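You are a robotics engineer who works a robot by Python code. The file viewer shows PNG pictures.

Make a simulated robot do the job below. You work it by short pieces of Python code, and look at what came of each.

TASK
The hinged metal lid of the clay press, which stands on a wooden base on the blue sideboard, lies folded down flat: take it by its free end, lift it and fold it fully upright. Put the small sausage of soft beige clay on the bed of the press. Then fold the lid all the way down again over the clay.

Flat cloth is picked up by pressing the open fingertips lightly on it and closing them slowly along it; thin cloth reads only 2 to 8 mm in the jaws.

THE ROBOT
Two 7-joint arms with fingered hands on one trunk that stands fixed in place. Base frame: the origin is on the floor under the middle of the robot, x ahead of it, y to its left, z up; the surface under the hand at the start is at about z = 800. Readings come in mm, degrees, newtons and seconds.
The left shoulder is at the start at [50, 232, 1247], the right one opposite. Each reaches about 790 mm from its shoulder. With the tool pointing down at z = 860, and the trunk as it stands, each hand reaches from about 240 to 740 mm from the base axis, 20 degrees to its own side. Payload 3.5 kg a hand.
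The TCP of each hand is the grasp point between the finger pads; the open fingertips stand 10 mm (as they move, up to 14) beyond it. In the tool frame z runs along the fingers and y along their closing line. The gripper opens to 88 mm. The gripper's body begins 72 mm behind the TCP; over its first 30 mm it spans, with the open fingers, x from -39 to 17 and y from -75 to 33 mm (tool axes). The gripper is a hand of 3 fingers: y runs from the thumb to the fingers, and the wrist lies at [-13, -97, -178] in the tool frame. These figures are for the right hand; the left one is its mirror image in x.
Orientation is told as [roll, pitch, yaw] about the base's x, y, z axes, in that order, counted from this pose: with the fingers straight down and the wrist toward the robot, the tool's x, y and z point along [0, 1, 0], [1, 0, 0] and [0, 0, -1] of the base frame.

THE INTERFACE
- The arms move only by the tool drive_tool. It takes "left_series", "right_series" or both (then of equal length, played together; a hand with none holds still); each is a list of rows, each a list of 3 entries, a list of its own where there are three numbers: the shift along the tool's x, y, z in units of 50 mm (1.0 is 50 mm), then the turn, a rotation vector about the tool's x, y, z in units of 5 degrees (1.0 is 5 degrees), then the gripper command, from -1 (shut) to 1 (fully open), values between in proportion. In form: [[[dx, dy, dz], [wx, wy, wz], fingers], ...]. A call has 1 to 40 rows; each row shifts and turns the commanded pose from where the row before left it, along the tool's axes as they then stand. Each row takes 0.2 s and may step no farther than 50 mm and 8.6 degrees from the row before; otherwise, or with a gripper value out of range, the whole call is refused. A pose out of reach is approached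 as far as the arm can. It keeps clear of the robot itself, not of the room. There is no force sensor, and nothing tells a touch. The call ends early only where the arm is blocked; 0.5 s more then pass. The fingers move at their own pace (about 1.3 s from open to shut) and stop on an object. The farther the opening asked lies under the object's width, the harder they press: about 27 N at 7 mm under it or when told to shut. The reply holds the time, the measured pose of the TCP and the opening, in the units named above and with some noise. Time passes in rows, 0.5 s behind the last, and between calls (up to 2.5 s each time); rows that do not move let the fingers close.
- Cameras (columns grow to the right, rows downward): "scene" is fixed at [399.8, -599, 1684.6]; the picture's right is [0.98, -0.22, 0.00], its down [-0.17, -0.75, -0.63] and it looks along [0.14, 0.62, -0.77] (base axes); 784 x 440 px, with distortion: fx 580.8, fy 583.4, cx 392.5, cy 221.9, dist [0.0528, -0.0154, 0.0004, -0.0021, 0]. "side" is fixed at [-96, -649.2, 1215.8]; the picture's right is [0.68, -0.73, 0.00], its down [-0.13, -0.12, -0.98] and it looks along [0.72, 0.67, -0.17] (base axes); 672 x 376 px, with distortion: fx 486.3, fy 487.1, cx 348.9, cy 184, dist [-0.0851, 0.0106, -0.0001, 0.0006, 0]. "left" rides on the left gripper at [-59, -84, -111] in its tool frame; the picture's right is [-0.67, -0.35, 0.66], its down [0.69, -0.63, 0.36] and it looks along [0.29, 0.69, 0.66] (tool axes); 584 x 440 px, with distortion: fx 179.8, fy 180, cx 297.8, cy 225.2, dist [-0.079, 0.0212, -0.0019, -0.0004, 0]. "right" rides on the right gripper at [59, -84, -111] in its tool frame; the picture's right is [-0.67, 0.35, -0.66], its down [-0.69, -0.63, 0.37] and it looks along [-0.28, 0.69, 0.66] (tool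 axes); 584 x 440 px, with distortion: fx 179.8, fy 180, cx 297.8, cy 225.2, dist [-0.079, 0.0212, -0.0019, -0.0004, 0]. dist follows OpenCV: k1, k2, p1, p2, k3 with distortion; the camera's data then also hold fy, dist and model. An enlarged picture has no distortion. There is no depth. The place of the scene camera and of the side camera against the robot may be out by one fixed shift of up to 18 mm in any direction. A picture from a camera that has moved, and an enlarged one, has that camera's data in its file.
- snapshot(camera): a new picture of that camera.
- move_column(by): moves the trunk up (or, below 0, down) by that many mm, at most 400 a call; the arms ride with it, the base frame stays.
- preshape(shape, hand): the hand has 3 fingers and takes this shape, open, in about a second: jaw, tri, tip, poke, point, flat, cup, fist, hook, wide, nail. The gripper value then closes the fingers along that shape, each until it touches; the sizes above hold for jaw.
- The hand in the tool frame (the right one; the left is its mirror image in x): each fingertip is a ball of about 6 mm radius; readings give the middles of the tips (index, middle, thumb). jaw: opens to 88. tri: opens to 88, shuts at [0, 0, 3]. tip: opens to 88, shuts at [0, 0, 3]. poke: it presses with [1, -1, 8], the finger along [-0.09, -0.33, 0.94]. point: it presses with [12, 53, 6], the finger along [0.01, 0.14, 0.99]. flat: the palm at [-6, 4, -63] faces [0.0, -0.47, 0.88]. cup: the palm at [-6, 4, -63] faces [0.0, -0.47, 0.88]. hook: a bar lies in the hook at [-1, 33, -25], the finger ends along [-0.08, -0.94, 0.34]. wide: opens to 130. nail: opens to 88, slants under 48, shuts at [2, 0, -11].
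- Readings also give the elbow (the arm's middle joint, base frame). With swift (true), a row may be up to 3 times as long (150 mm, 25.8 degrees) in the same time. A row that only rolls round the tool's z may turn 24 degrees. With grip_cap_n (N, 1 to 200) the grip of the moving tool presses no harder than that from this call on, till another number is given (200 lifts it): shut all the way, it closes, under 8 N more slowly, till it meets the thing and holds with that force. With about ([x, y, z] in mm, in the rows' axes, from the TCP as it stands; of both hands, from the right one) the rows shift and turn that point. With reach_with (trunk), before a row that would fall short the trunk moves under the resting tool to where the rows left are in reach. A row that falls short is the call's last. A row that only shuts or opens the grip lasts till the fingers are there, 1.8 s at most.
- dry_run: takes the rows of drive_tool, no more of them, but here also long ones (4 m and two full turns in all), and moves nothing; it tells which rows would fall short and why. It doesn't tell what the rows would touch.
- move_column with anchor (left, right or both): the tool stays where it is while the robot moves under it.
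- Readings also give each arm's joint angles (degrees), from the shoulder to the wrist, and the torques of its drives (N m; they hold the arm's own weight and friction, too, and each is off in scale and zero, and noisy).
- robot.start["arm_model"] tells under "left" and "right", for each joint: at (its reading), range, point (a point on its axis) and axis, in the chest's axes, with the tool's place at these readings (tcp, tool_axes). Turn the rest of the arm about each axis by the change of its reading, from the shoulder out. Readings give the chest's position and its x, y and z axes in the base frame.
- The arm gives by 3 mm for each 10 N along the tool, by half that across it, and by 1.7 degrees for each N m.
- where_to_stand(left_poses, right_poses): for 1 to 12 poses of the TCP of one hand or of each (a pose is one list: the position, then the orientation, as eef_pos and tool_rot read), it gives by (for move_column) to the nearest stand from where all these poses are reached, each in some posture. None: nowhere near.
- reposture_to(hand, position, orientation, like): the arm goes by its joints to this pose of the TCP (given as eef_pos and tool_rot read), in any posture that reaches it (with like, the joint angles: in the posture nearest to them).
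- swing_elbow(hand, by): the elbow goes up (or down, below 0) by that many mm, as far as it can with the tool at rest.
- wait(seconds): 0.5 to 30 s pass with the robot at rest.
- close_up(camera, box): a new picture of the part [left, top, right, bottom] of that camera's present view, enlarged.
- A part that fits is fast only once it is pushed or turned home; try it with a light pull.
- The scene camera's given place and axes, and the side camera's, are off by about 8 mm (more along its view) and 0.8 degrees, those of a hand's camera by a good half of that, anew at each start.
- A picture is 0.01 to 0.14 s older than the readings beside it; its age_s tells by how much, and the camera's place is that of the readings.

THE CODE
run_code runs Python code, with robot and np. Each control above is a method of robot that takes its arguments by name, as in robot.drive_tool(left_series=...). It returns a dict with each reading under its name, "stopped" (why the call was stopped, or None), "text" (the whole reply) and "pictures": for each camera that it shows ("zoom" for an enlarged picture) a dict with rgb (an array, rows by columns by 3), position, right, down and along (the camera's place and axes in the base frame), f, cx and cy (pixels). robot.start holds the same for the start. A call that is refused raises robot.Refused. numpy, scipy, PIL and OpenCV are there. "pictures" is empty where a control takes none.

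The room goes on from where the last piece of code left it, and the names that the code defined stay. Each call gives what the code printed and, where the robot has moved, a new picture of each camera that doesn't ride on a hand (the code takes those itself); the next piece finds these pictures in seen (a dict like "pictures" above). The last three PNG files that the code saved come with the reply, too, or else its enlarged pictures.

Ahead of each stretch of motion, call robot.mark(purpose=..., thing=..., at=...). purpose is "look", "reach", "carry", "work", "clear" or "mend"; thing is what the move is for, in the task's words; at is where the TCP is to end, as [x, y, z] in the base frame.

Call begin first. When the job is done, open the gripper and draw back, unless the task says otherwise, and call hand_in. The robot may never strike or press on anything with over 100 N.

Request:
begin()

```text
The code runs in /workdir/runs/start0.
t: 0.0
left_eef_pos: [514.9, 13.3, 1211.8]
left_tool_rot: [0.0, -0.1, 0.1]
left_opening: 87.5
left_shape: jaw
left_fingertips: [[-5.4, 48.3, 2.1], [8.2, 50.0, 2.7], [0.6, -50.8, 0.8]]
left_joint angles: [110.3, 41.8, -74.6, 93.8, 108.0, -102.7, 108.9]
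left_joint torques: [15.41, 2.91, 7.0, -1.29, -0.23, -0.01, 0.41]
left_elbow: [325.8, 298.3, 1362.6]
right_eef_pos: [431.9, -338.3, 1200.0]
right_tool_rot: [0.2, 0.1, 0.0]
right_opening: 87.7
right_shape: jaw
right_fingertips: [[5.1, 48.8, 2.4], [-9.0, 50.8, 2.7], [-0.2, -49.7, 1.0]]
right_joint angles: [0.3, 132.3, 10.9, 116.5, 122.1, -52.8, 52.5]
right_joint torques: [6.01, 7.98, 4.55, -3.46, -0.09, 0.21, 0.01]
right_elbow: [69.3, -460.0, 1428.5]
trunk travel left (down, up): [-300.0, 155.0]
chest position: [-7.4, -2.1, 1224.5]
chest axes: [[0.9977, 0.0005, -0.0671], [-0.0004, 1.0, 0.0011], [0.0671, -0.0011, 0.9977]]
at 0 s; pictures: scene, side
```

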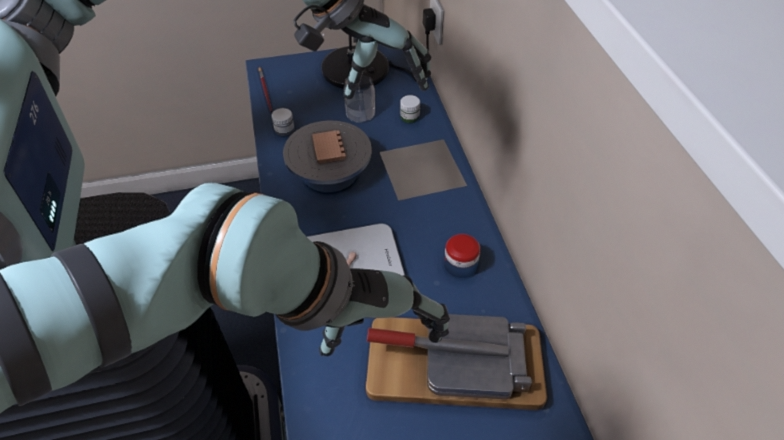

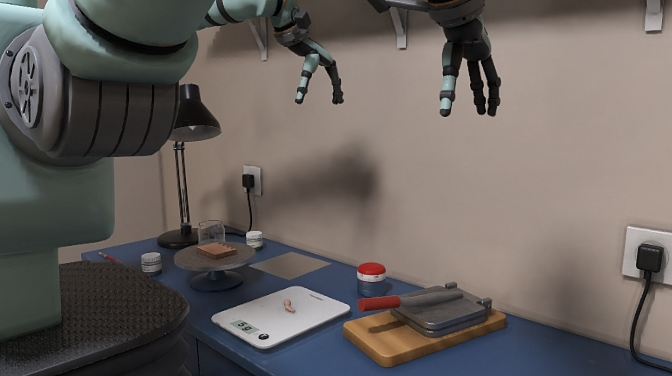

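```python
import pickle
from PIL import Image
print(robot.start.keys())
print(robot.start['arm_model'])
r1=robot.close_up(camera='scene',box=[350,290,570,425])
r2=robot.close_up(camera='side',box=[330,255,520,375])
r3=robot.close_up(camera='side',box=[205,270,365,360])
for r in (r1,r2,r3):
    p=r['pictures']['zoom']; print({k:(v if k!='rgb' else v.shape) for k,v in p.items()})
```

```text
dict_keys(['stopped', 'text', 't', 'left_eef_pos', 'left_tool_rot', 'left_opening', 'left_shape', 'left_fingertips', 'left_joint angles', 'left_joint torques', 'left_elbow', 'right_eef_pos', 'right_tool_rot', 'right_opening', 'right_shape', 'right_fingertips', 'right_joint angles', 'right_joint torques', 'right_elbow', 'trunk travel left (down, up)', 'chest position', 'chest axes', 'pictures', 'arm_model'])
{'left': {'at': [110.3, 41.83, -74.62, 93.78, 107.95, -102.69, 108.87], 'range': [[-66.0, 170.0], [-23.0, 147.0], [-147.0, 147.0], [2.0, 144.0], [-164.0, 164.0], [-164.0, 164.0], [-172.0, 172.0]], 'point': [[37.1, 174.3, 0.9], [55.7, 233.8, 26.5], [132.7, 261.4, 65.0], [320.4, 298.3, 158.1], [366.3, 216.6, 178.4], [410.6, 28.0, 194.9], [446.6, 28.0, 153.4]], 'axis': [[0.0006, -0.9557, -0.2945], [-0.349, -0.2762, 0.8955], [-0.8515, -0.3055, -0.4261], [0.4403, 0.0246, -0.8975], [-0.2279, 0.97, -0.0852], [-0.9469, 0.2792, -0.1595], [-0.6553, 0.0006, 0.7554]], 'slides': [False, False, False, False, False, False, False], 'tcp': [519.5, 15.2, 24.2], 'tool_axes': [[-0.0007, 1.0, -0.0014], [0.9976, 0.0008, 0.0687], [0.0687, -0.0013, -0.9976]]}, 'right': {'at': [0.27, 132.26, 10.89, 116.45, 122.14, -52.79, 52.5], 'range': [[-66.0, 170.0], [-23.0, 147.0], [-147.0, 147.0], [2.0, 144.0], [-164.0, 164.0], [-164.0, 164.0], [-172.0, 172.0]], 'point': [[37.1, -171.7, 1.2], [37.2, -239.1, 1.3], [36.9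, -305.9, 62.1], [64.4, -458.0, 208.3], [157.4, -434.8, 212.2], [328.4, -348.4, 179.4], [364.4, -348.4, 137.8]], 'axis': [[-0.0007, -0.955, 0.2966], [-1.0, -0.0013, -0.0069], [-0.0036, -0.7394, 0.6733], [-0.1949, 0.6609, 0.7247], [0.8798, 0.4445, -0.1688], [0.8478, -0.5255, 0.0715], [0.6543, 0.0008, -0.7562]], 'slides': [False, False, False, False, False, False, False], 'tcp': [437.1, -335.6, 8.5], 'tool_axes': [[-0.0019, 1.0, -0.0006], [0.9977, 0.0019, 0.0674], [0.0674, -0.0004, -0.9977]]}}
{'position': array([ 399.8, -599. , 1684.6]), 'right': array([ 0.9755, -0.2199,  0.    ]), 'down': array([-0.1699, -0.7538, -0.6348]), 'along': array([ 0.1396,  0.6193, -0.7727]), 'f': 1931.3, 'cx': 168.3, 'cy': -224.5, 'age_s': 0.025, 'rgb': (443, 784, 3)}
{'position': array([ -96. , -649.2, 1215.8]), 'right': array([ 0.6818, -0.7315,  0.    ]), 'down': array([-0.1275, -0.1188, -0.9847]), 'along': array([ 0.7203,  0.6714, -0.1742]), 'f': 1477.8, 'cx': 98.9, 'cy': -216.1, 'age_s': 0.043, 'rgb': (378, 672, 3)}
{'position': array([ -96. , -649.2, 1215.8]), 'right': array([ 0.6818, -0.7315,  0.    ]), 'down': array([-0.1275, -0.1188, -0.9847]), 'along': array([ 0.7203,  0.6714, -0.1742]), 'f': 1974.2, 'cx': 600.9, 'cy': -349.7, 'age_s': 0.043, 'rgb': (378, 672, 3)}
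at 0 s; pictures: 002_zoom.png, 003_zoom.png, 004_zoom.png
```

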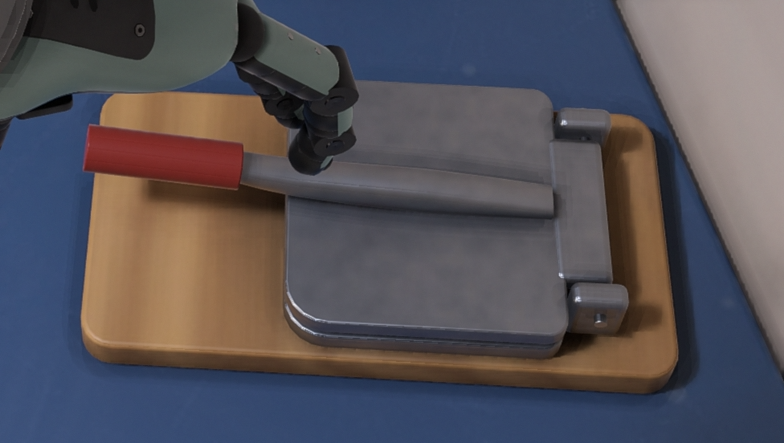

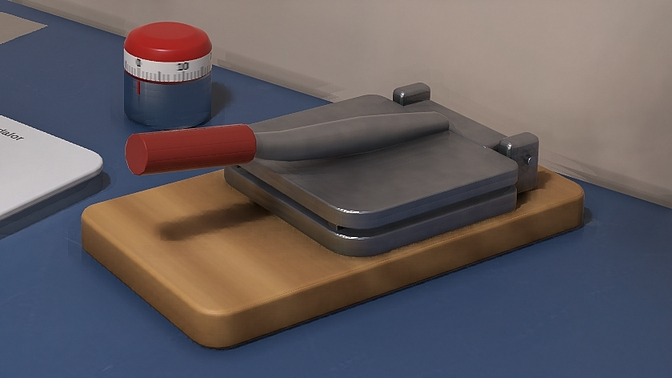

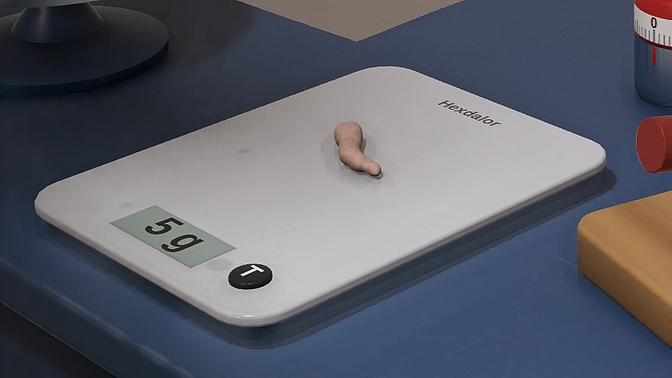

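```python
Z={'s1':r1['pictures']['zoom'],'d1':r2['pictures']['zoom'],'d2':r3['pictures']['zoom']}
a=robot.snapshot(camera='right'); b=robot.snapshot(camera='left')
for n,r in (('right',a),('left',b)):
    p=r['pictures'][n]; Z[n+'0']=p
    print({k:(v if k!='rgb' else v.shape) for k,v in p.items()})
    Image.fromarray(p['rgb']).resize((1168,880),Image.LANCZOS).save(n+'0.png')
print({k:(v if k!='rgb' else v.shape) for k,v in robot.start['pictures']['scene'].items()})
```

```text
{'position': array([ 349.2, -279. , 1310.9]), 'right': array([ 0.3521, -0.6702,  0.6533]), 'down': array([-0.629 , -0.6863, -0.365 ]), 'along': array([ 0.693 , -0.2824, -0.6633]), 'f': 179.8, 'cx': 297.8, 'cy': 225.2, 'fy': 180.0, 'dist': array([-0.079 ,  0.0212, -0.0019, -0.0004,  0.    ]), 'model': 'radial', 'age_s': 0.02, 'rgb': (440, 584, 3)}
{'position': array([ 432.5,  -45.4, 1322.6]), 'right': array([-0.3477, -0.6695, -0.6564]), 'down': array([-0.6296,  0.6855, -0.3656]), 'along': array([ 0.6947,  0.2861, -0.66  ]), 'f': 179.8, 'cx': 297.8, 'cy': 225.2, 'fy': 180.0, 'dist': array([-0.079 ,  0.0212, -0.0019, -0.0004,  0.    ]), 'model': 'radial', 'age_s': 0.044, 'rgb': (440, 584, 3)}
{'position': array([ 399.8, -599. , 1684.6]), 'right': array([ 0.9755, -0.2199,  0.    ]), 'down': array([-0.1699, -0.7538, -0.6348]), 'along': array([ 0.1396,  0.6193, -0.7727]), 'f': 580.8, 'cx': 392.5, 'cy': 221.9, 'fy': 583.4, 'dist': array([ 0.0528, -0.0154,  0.0004, -0.0021,  0.    ]), 'model': 'radial', 'age_s': 0.025, 'rgb': (440, 784, 3)}
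at 0 s; pictures: right0.png, left0.png
```

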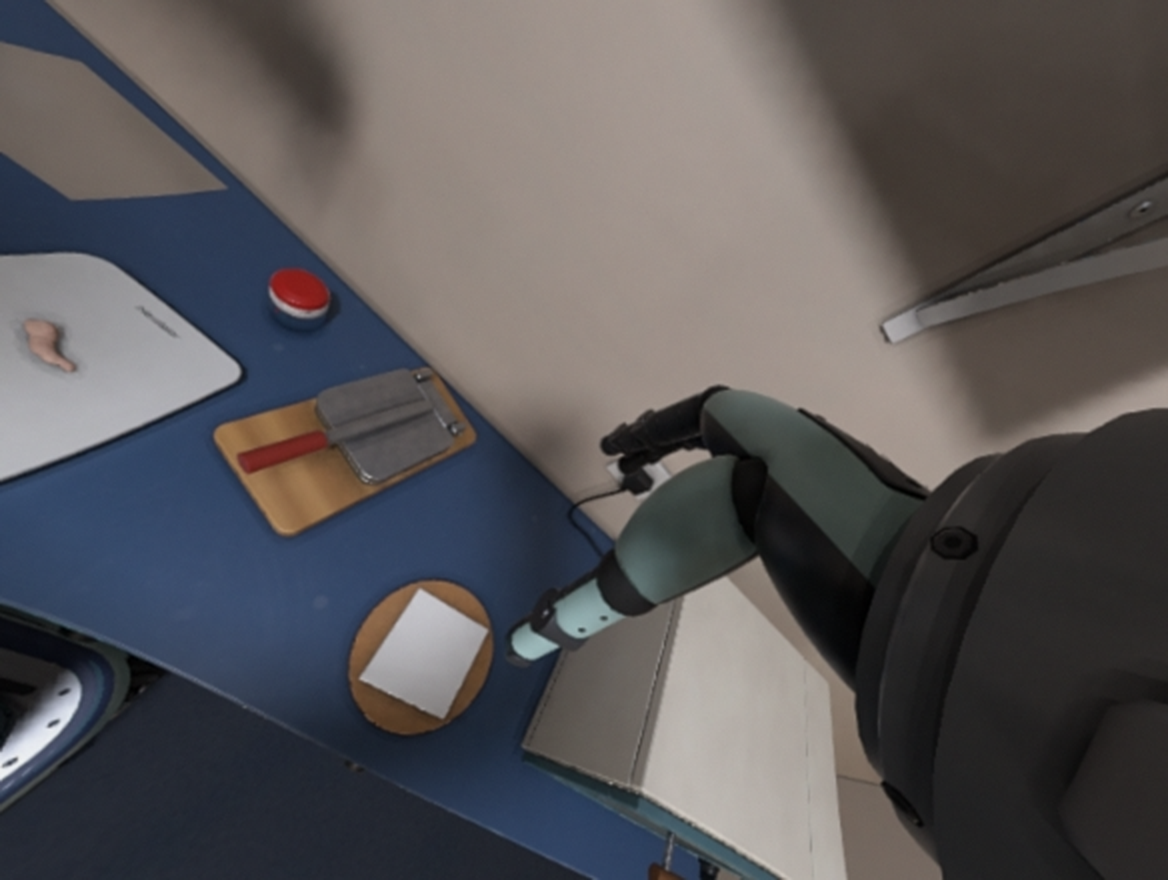

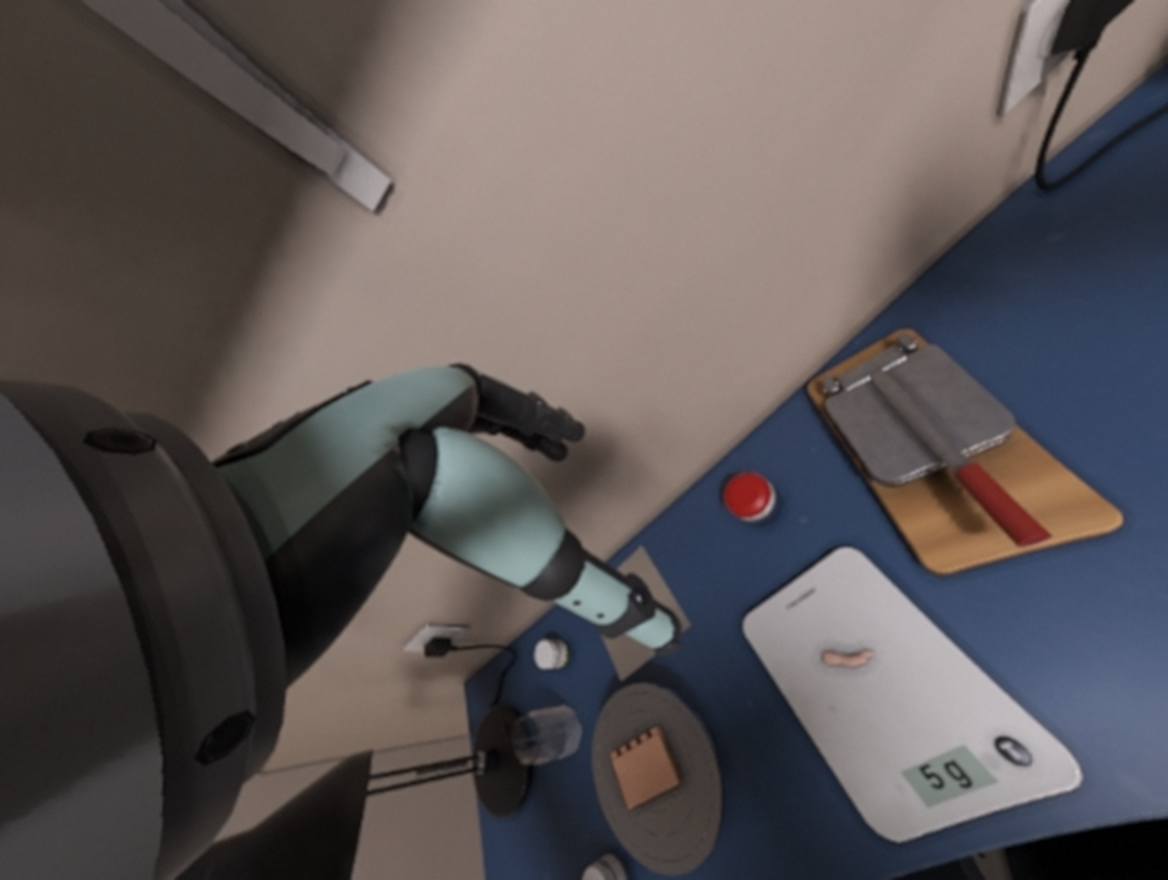

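```python
Z['r1']=robot.close_up(camera='right',box=[95,165,255,285])['pictures']['zoom']
Z['l1']=robot.close_up(camera='left',box=[390,155,574,293])['pictures']['zoom']
Z['l2']=robot.close_up(camera='left',box=[360,265,560,425])['pictures']['zoom']
for n in ('r1','l1','l2'):
    p=Z[n]; print({k:(v if k!='rgb' else v.shape) for k,v in p.items()})
    Image.fromarray(p['rgb']).resize((p['rgb'].shape[1]*2,p['rgb'].shape[0]*2),Image.LANCZOS).save(n+'.png')
```

```text
{'position': array([ 349.2, -279. , 1310.9]), 'right': array([ 0.3521, -0.6702,  0.6533]), 'down': array([-0.629 , -0.6863, -0.365 ]), 'along': array([ 0.693 , -0.2824, -0.6633]), 'f': 598.4, 'cx': 727.1, 'cy': 219.8, 'age_s': 0.02, 'rgb': (443, 584, 3)}
{'position': array([ 432.5,  -45.4, 1322.6]), 'right': array([-0.3477, -0.6695, -0.6564]), 'down': array([-0.6296,  0.6855, -0.3656]), 'along': array([ 0.6947,  0.2861, -0.66  ]), 'f': 524.7, 'cx': -274.7, 'cy': 223.2, 'age_s': 0.044, 'rgb': (443, 584, 3)}
{'position': array([ 432.5,  -45.4, 1322.6]), 'right': array([-0.3477, -0.6695, -0.6564]), 'down': array([-0.6296,  0.6855, -0.3656]), 'along': array([ 0.6947,  0.2861, -0.66  ]), 'f': 451.4, 'cx': -140.3, 'cy': -101.6, 'age_s': 0.044, 'rgb': (443, 584, 3)}
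at 0 s; pictures: r1.png, l1.png, l2.png
```

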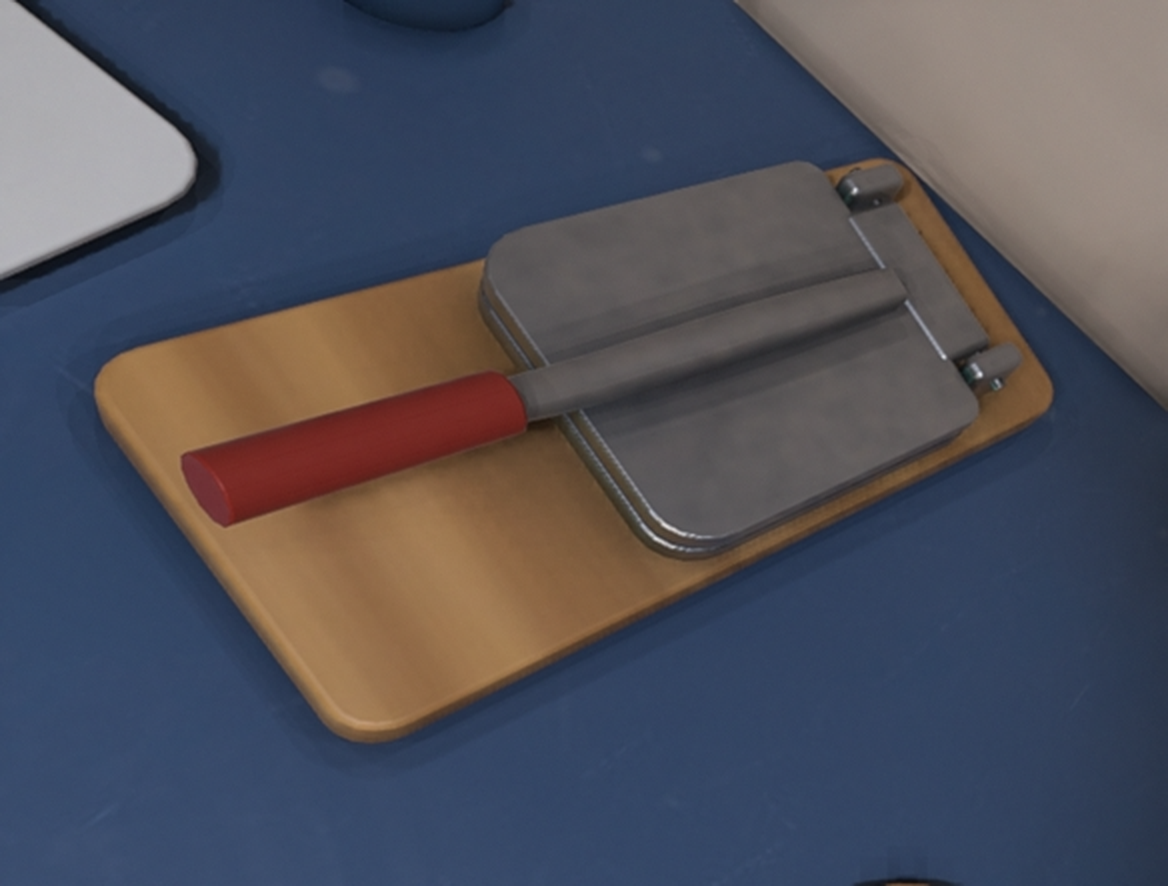

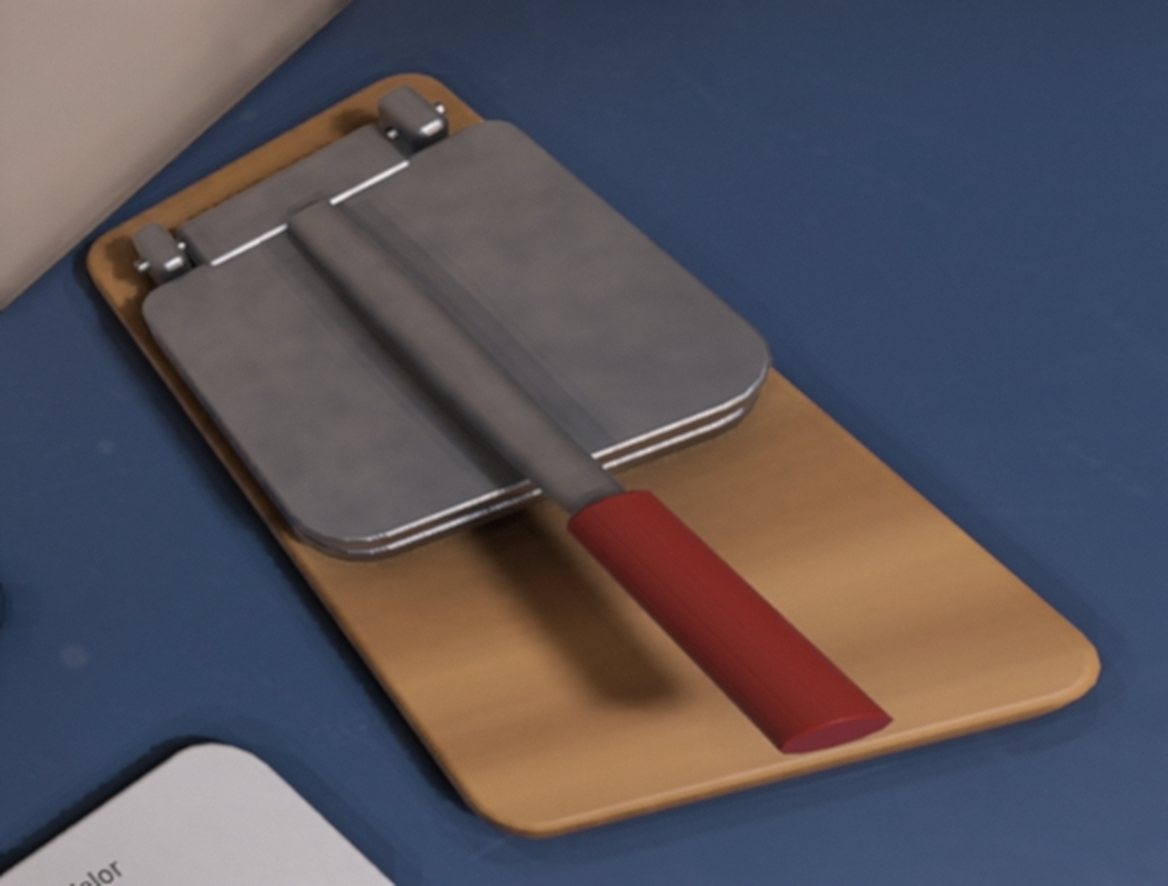

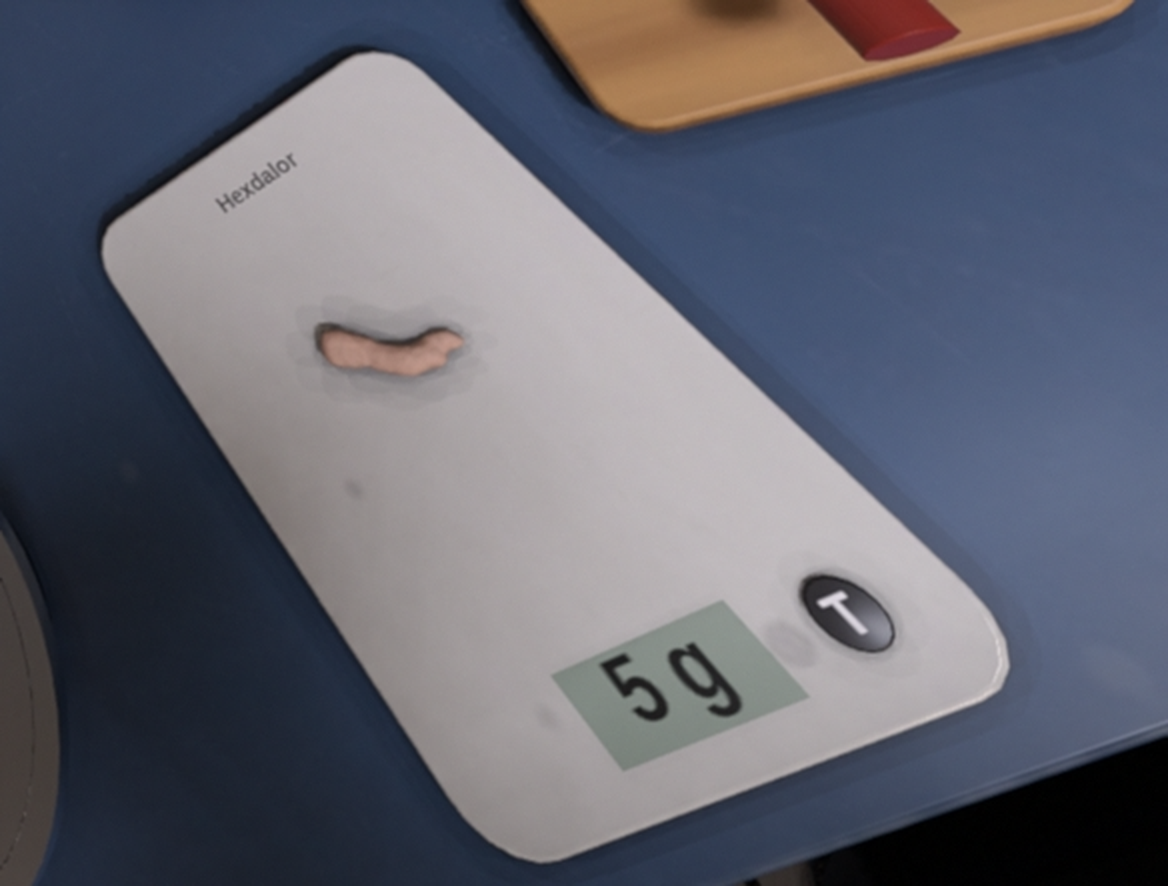

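```python
import cv2
from scipy.spatial.transform import Rotation as Rot
np.set_printoptions(precision=1,suppress=True,linewidth=150)
def ray(p,uv):
    u,v=uv
    if 'dist' in p:
        K=np.array([[p['f'],0,p['cx']],[0,p.get('fy',p['f']),p['cy']],[0,0,1.]])
        xy=cv2.undistortPointsIter(np.array([[[u,v]]],float),K,np.array(p['dist'],float),None,None,(3,100,1e-9))[0,0]
    else: xy=np.array([(u-p['cx'])/p['f'],(v-p['cy'])/p.get('fy',p['f'])])
    d=xy[0]*np.array(p['right'])+xy[1]*np.array(p['down'])+np.array(p['along'])
    return np.array(p['position'],float),d/np.linalg.norm(d)
def proj(p,X):
    X=np.atleast_2d(X)-p['position']
    c=np.stack([X@p['right'],X@p['down'],X@p['along']],1)
    K=np.array([[p['f'],0,p['cx']],[0,p.get('fy',p['f']),p['cy']],[0,0,1.]])
    d=np.array(p['dist'],float) if 'dist' in p else np.zeros(5)
    return cv2.projectPoints(c,np.zeros(3),np.zeros(3),K,d)[0][:,0]
def tri(obs):
    A=np.zeros((3,3));b=np.zeros(3);rs=[ray(p,uv) for p,uv in obs]
    for o,d in rs:
        M=np.eye(3)-np.outer(d,d);A+=M;b+=M@o
    X=np.linalg.solve(A,b)
    return X,np.array([np.linalg.norm(np.cross(X-o,d)) for o,d in rs])
def onz(p,uv,z):
    o,d=ray(p,uv);return o+d*(z-o[2])/d[2]
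h=lambda u,v:((u+.5)/2-.5,(v+.5)/2-.5)
F={
'hend':[('s1',(89,149)),('d1',(136,154)),('r1',h(205,489)),('l1',h(836,735))],
'pinR':[('s1',(600,320)),('d1',(529,158)),('r1',h(998,384)),('l1',h(442,110))],
'hbeg':[('s1',(241,167)),('d1',(248,144)),('r1',h(510,402)),('l1',h(610,508))],
'ribend':[('s1',(553,197)),('d1',(445,118)),('r1',h(896,282)),('l1',h(308,208))],
}
for k,o in F.items():
    print(k,*tri([(Z[n],uv) for n,uv in o]), 'hands',*tri([(Z[n],uv) for n,uv in o[2:]]),'fixed',*tri([(Z[n],uv) for n,uv in o[:2]]))
Z['s2']=robot.close_up(camera='scene',box=[290,205,420,290])['pictures']['zoom']
Z['r2']=robot.close_up(camera='right',box=[0,120,130,220])['pictures']['zoom']
Z['d3']=robot.close_up(camera='side',box=[400,270,512,340])['pictures']['zoom']
```

```text
hend [ 452.3 -159.8  882.2] [9.6 5.9 9.3 4.4] hands [ 447.1 -156.1  878.8] [2.8 2.8] fixed [ 457.7 -164.4  885.1] [3.7 3.7]
pinR [ 667.1 -279.3  844.5] [ 7.3  6.1 10.2  1.1] hands [ 663.  -277.4  841.3] [4.6 4.6] fixed [ 670.9 -281.9  849.2] [3.1 3.1]
hbeg [ 522.1 -180.9  871.5] [7.3 6.2 9.2 3.1] hands [ 517.9 -177.9  867.5] [3.4 3.4] fixed [ 526.2 -185.2  875.5] [2.5 2.5]
ribend [ 665.4 -221.9  854. ] [ 5.5  6.6 11.   1.1] hands [ 661.6 -219.5  850.7] [5.5 5.5] fixed [ 668.3 -225.6  859.3] [1.2 1.2]
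at 0 s; pictures: 010_zoom.png, 011_zoom.png, 012_zoom.png
```

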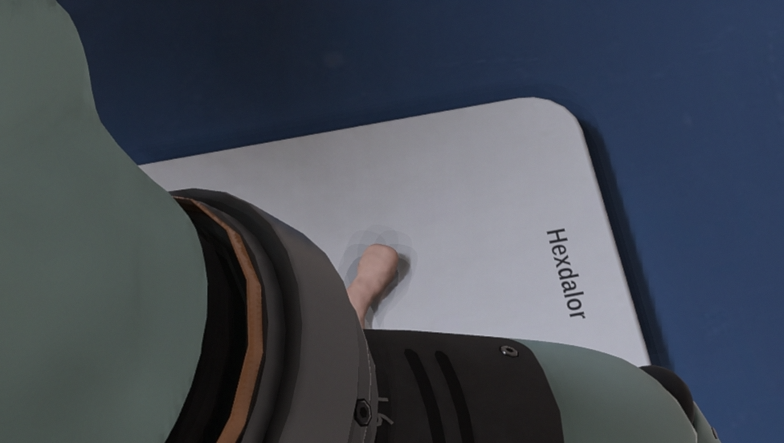

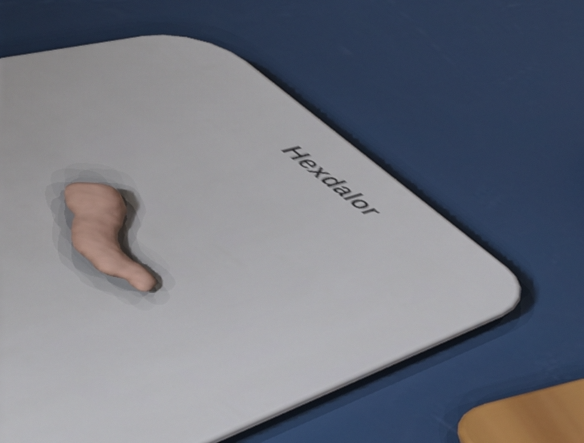

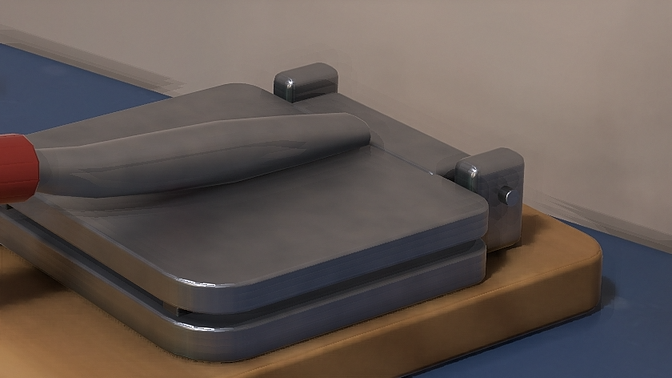

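```python
S=robot.start
R0=np.array([[0,1,0],[1,0,0],[0,0,-1.]]).T
def Rof(rpy): return Rot.from_euler('xyz',rpy,degrees=True).as_matrix()@R0
def rpyof(R): return Rot.from_matrix(R@R0.T).as_euler('xyz',degrees=True)
def tips(r,hand):
    R=Rof(r[hand+'_tool_rot']);return np.array(r[hand+'_eef_pos'])+np.array(r[hand+'_fingertips'])@R.T
from PIL import ImageDraw
def show(p,pts,name,s=2,col='yellow'):
    im=Image.fromarray(p['rgb']).resize((p['rgb'].shape[1]*s,p['rgb'].shape[0]*s),Image.LANCZOS)
    d=ImageDraw.Draw(im)
    if len(pts):
      for u,v in proj(p,np.array(pts,float)):
        u=(u+.5)*s-.5;v=(v+.5)*s-.5
        d.ellipse([u-2,v-2,u+2,v+2],outline=col)
    im.save(name)
T=np.vstack([tips(S,'left'),tips(S,'right')]);print(T)
Z['s3']=robot.close_up(camera='scene',box=[310,290,470,380])['pictures']['zoom']
Z['s4']=robot.close_up(camera='scene',box=[310,35,470,125])['pictures']['zoom']
Z['d4']=robot.close_up(camera='side',box=[280,30,520,165])['pictures']['zoom']
for n in('s3','s4','d4'): show(Z[n],T,n+'.png'); print(n,proj(Z[n],T)*2)
```

```text
[[ 563.2    8.  1209.8]
 [ 564.9   21.6 1209.2]
 [ 464.1   13.8 1210.9]
 [ 480.7 -333.2 1197.5]
 [ 482.7 -347.3 1197.2]
 [ 382.2 -338.5 1199.1]]
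s3 [[ 1000.8 -2027.8]
 [  988.5 -2086.5]
 [  263.2 -1959.3]
 [ 1018.9   323.5]
 [ 1075.    448.4]
 [   12.6   567.9]]
s4 [[1000.4  455.1]
 [ 988.2  396.4]
 [ 262.6  523.6]
 [1018.6 2807.6]
 [1074.7 2932.6]
 [  11.8 3052.1]]
d4 [[ 293.8  404.9]
 [ 269.5  406.4]
 [  60.8  402.7]
 [1070.3  465.6]
 [1129.1  468.1]
 [ 858.8  468.6]]
at 0 s; pictures: s3.png, s4.png, d4.png
```

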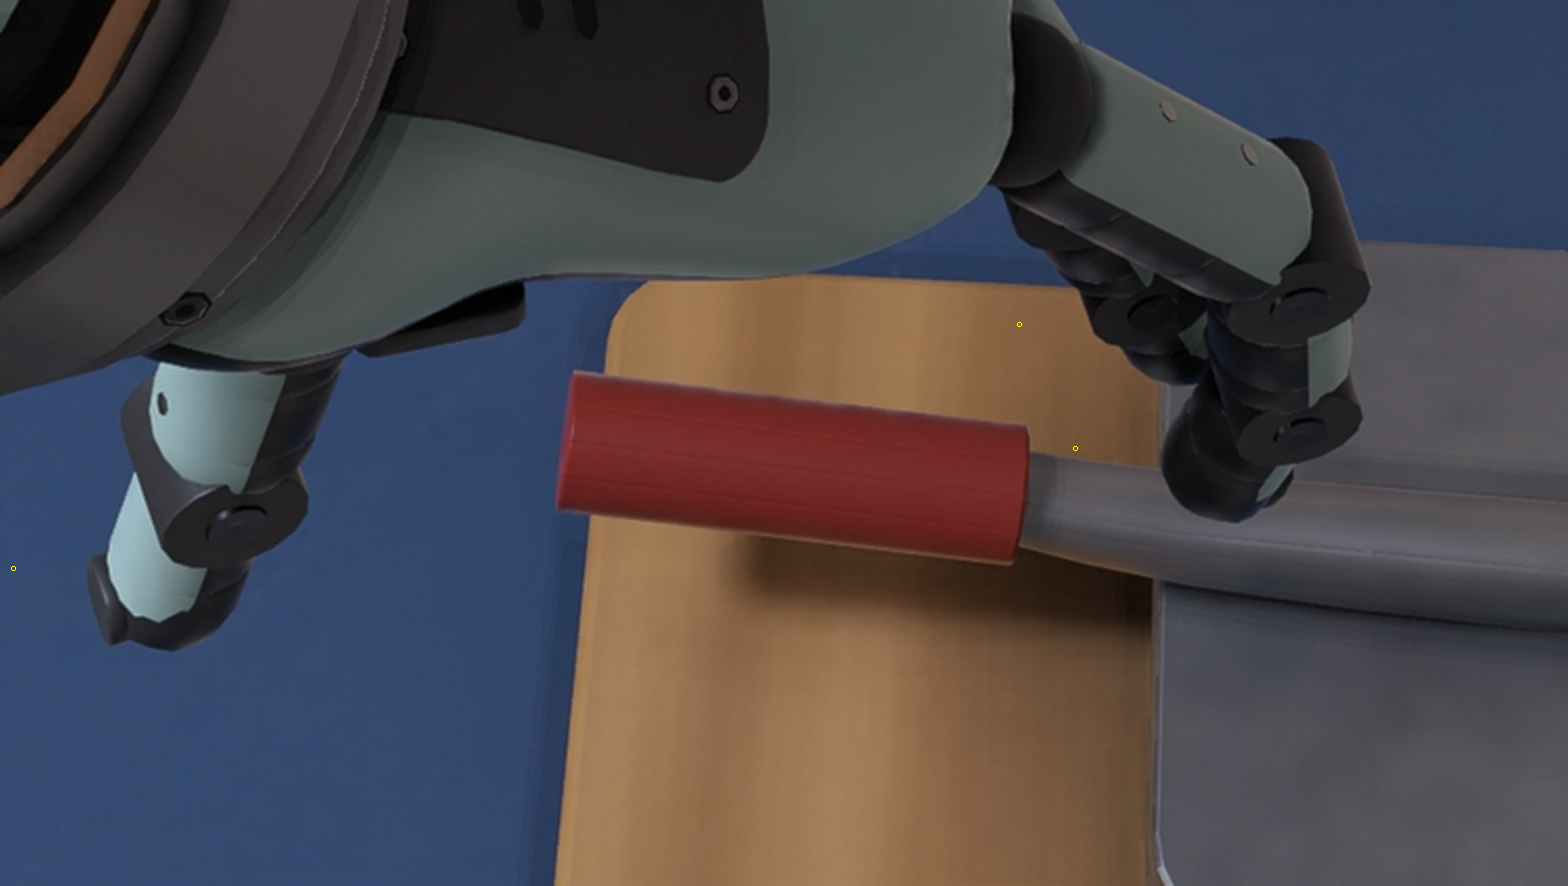

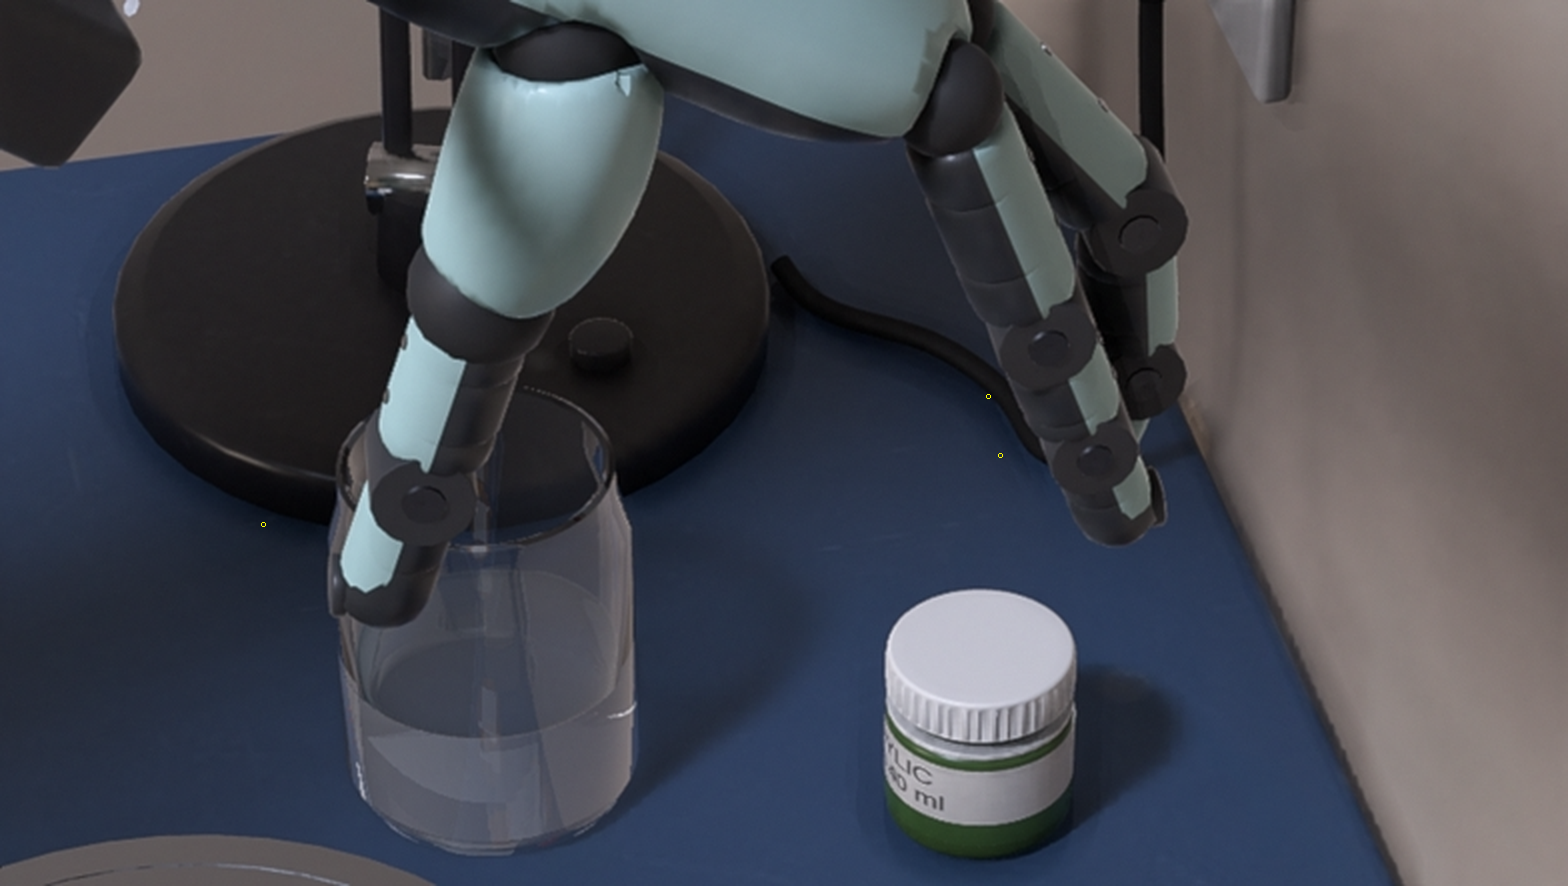

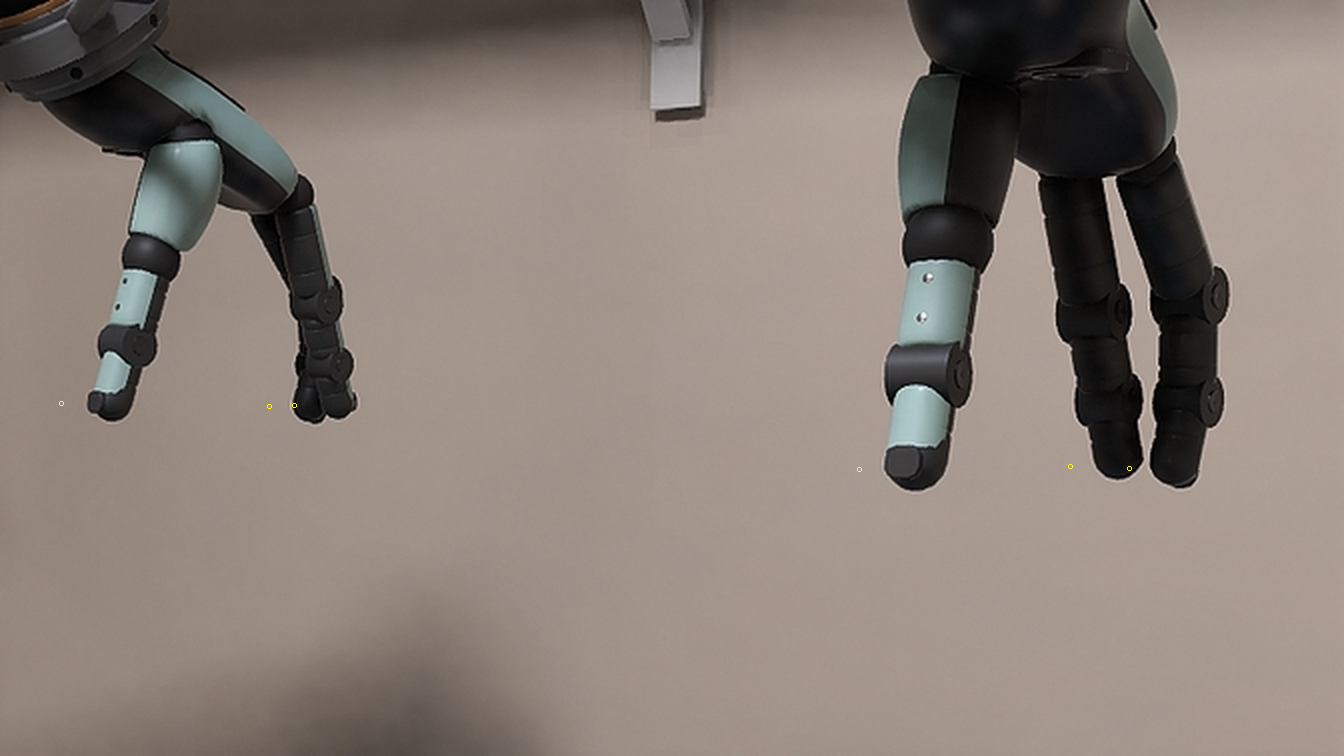

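```python
Z['r3']=robot.close_up(camera='right',box=[225,195,415,345])['pictures']['zoom']
Z['l3']=robot.close_up(camera='left',box=[185,195,375,345])['pictures']['zoom']
show(Z['r3'],T[3:],'r3.png');show(Z['l3'],T[:3],'l3.png')
print(proj(Z['r3'],T[3:])*2,proj(Z['l3'],T[:3])*2)
show(Z['s2'],[],'s2.png')
```

```text
[[495.3 149.9]
 [547.  196.4]
 [258.  709.4]] [[651.8 148. ]
 [602.7 194.6]
 [894.3 722.6]]
at 0 s; pictures: r3.png, l3.png, s2.png
```

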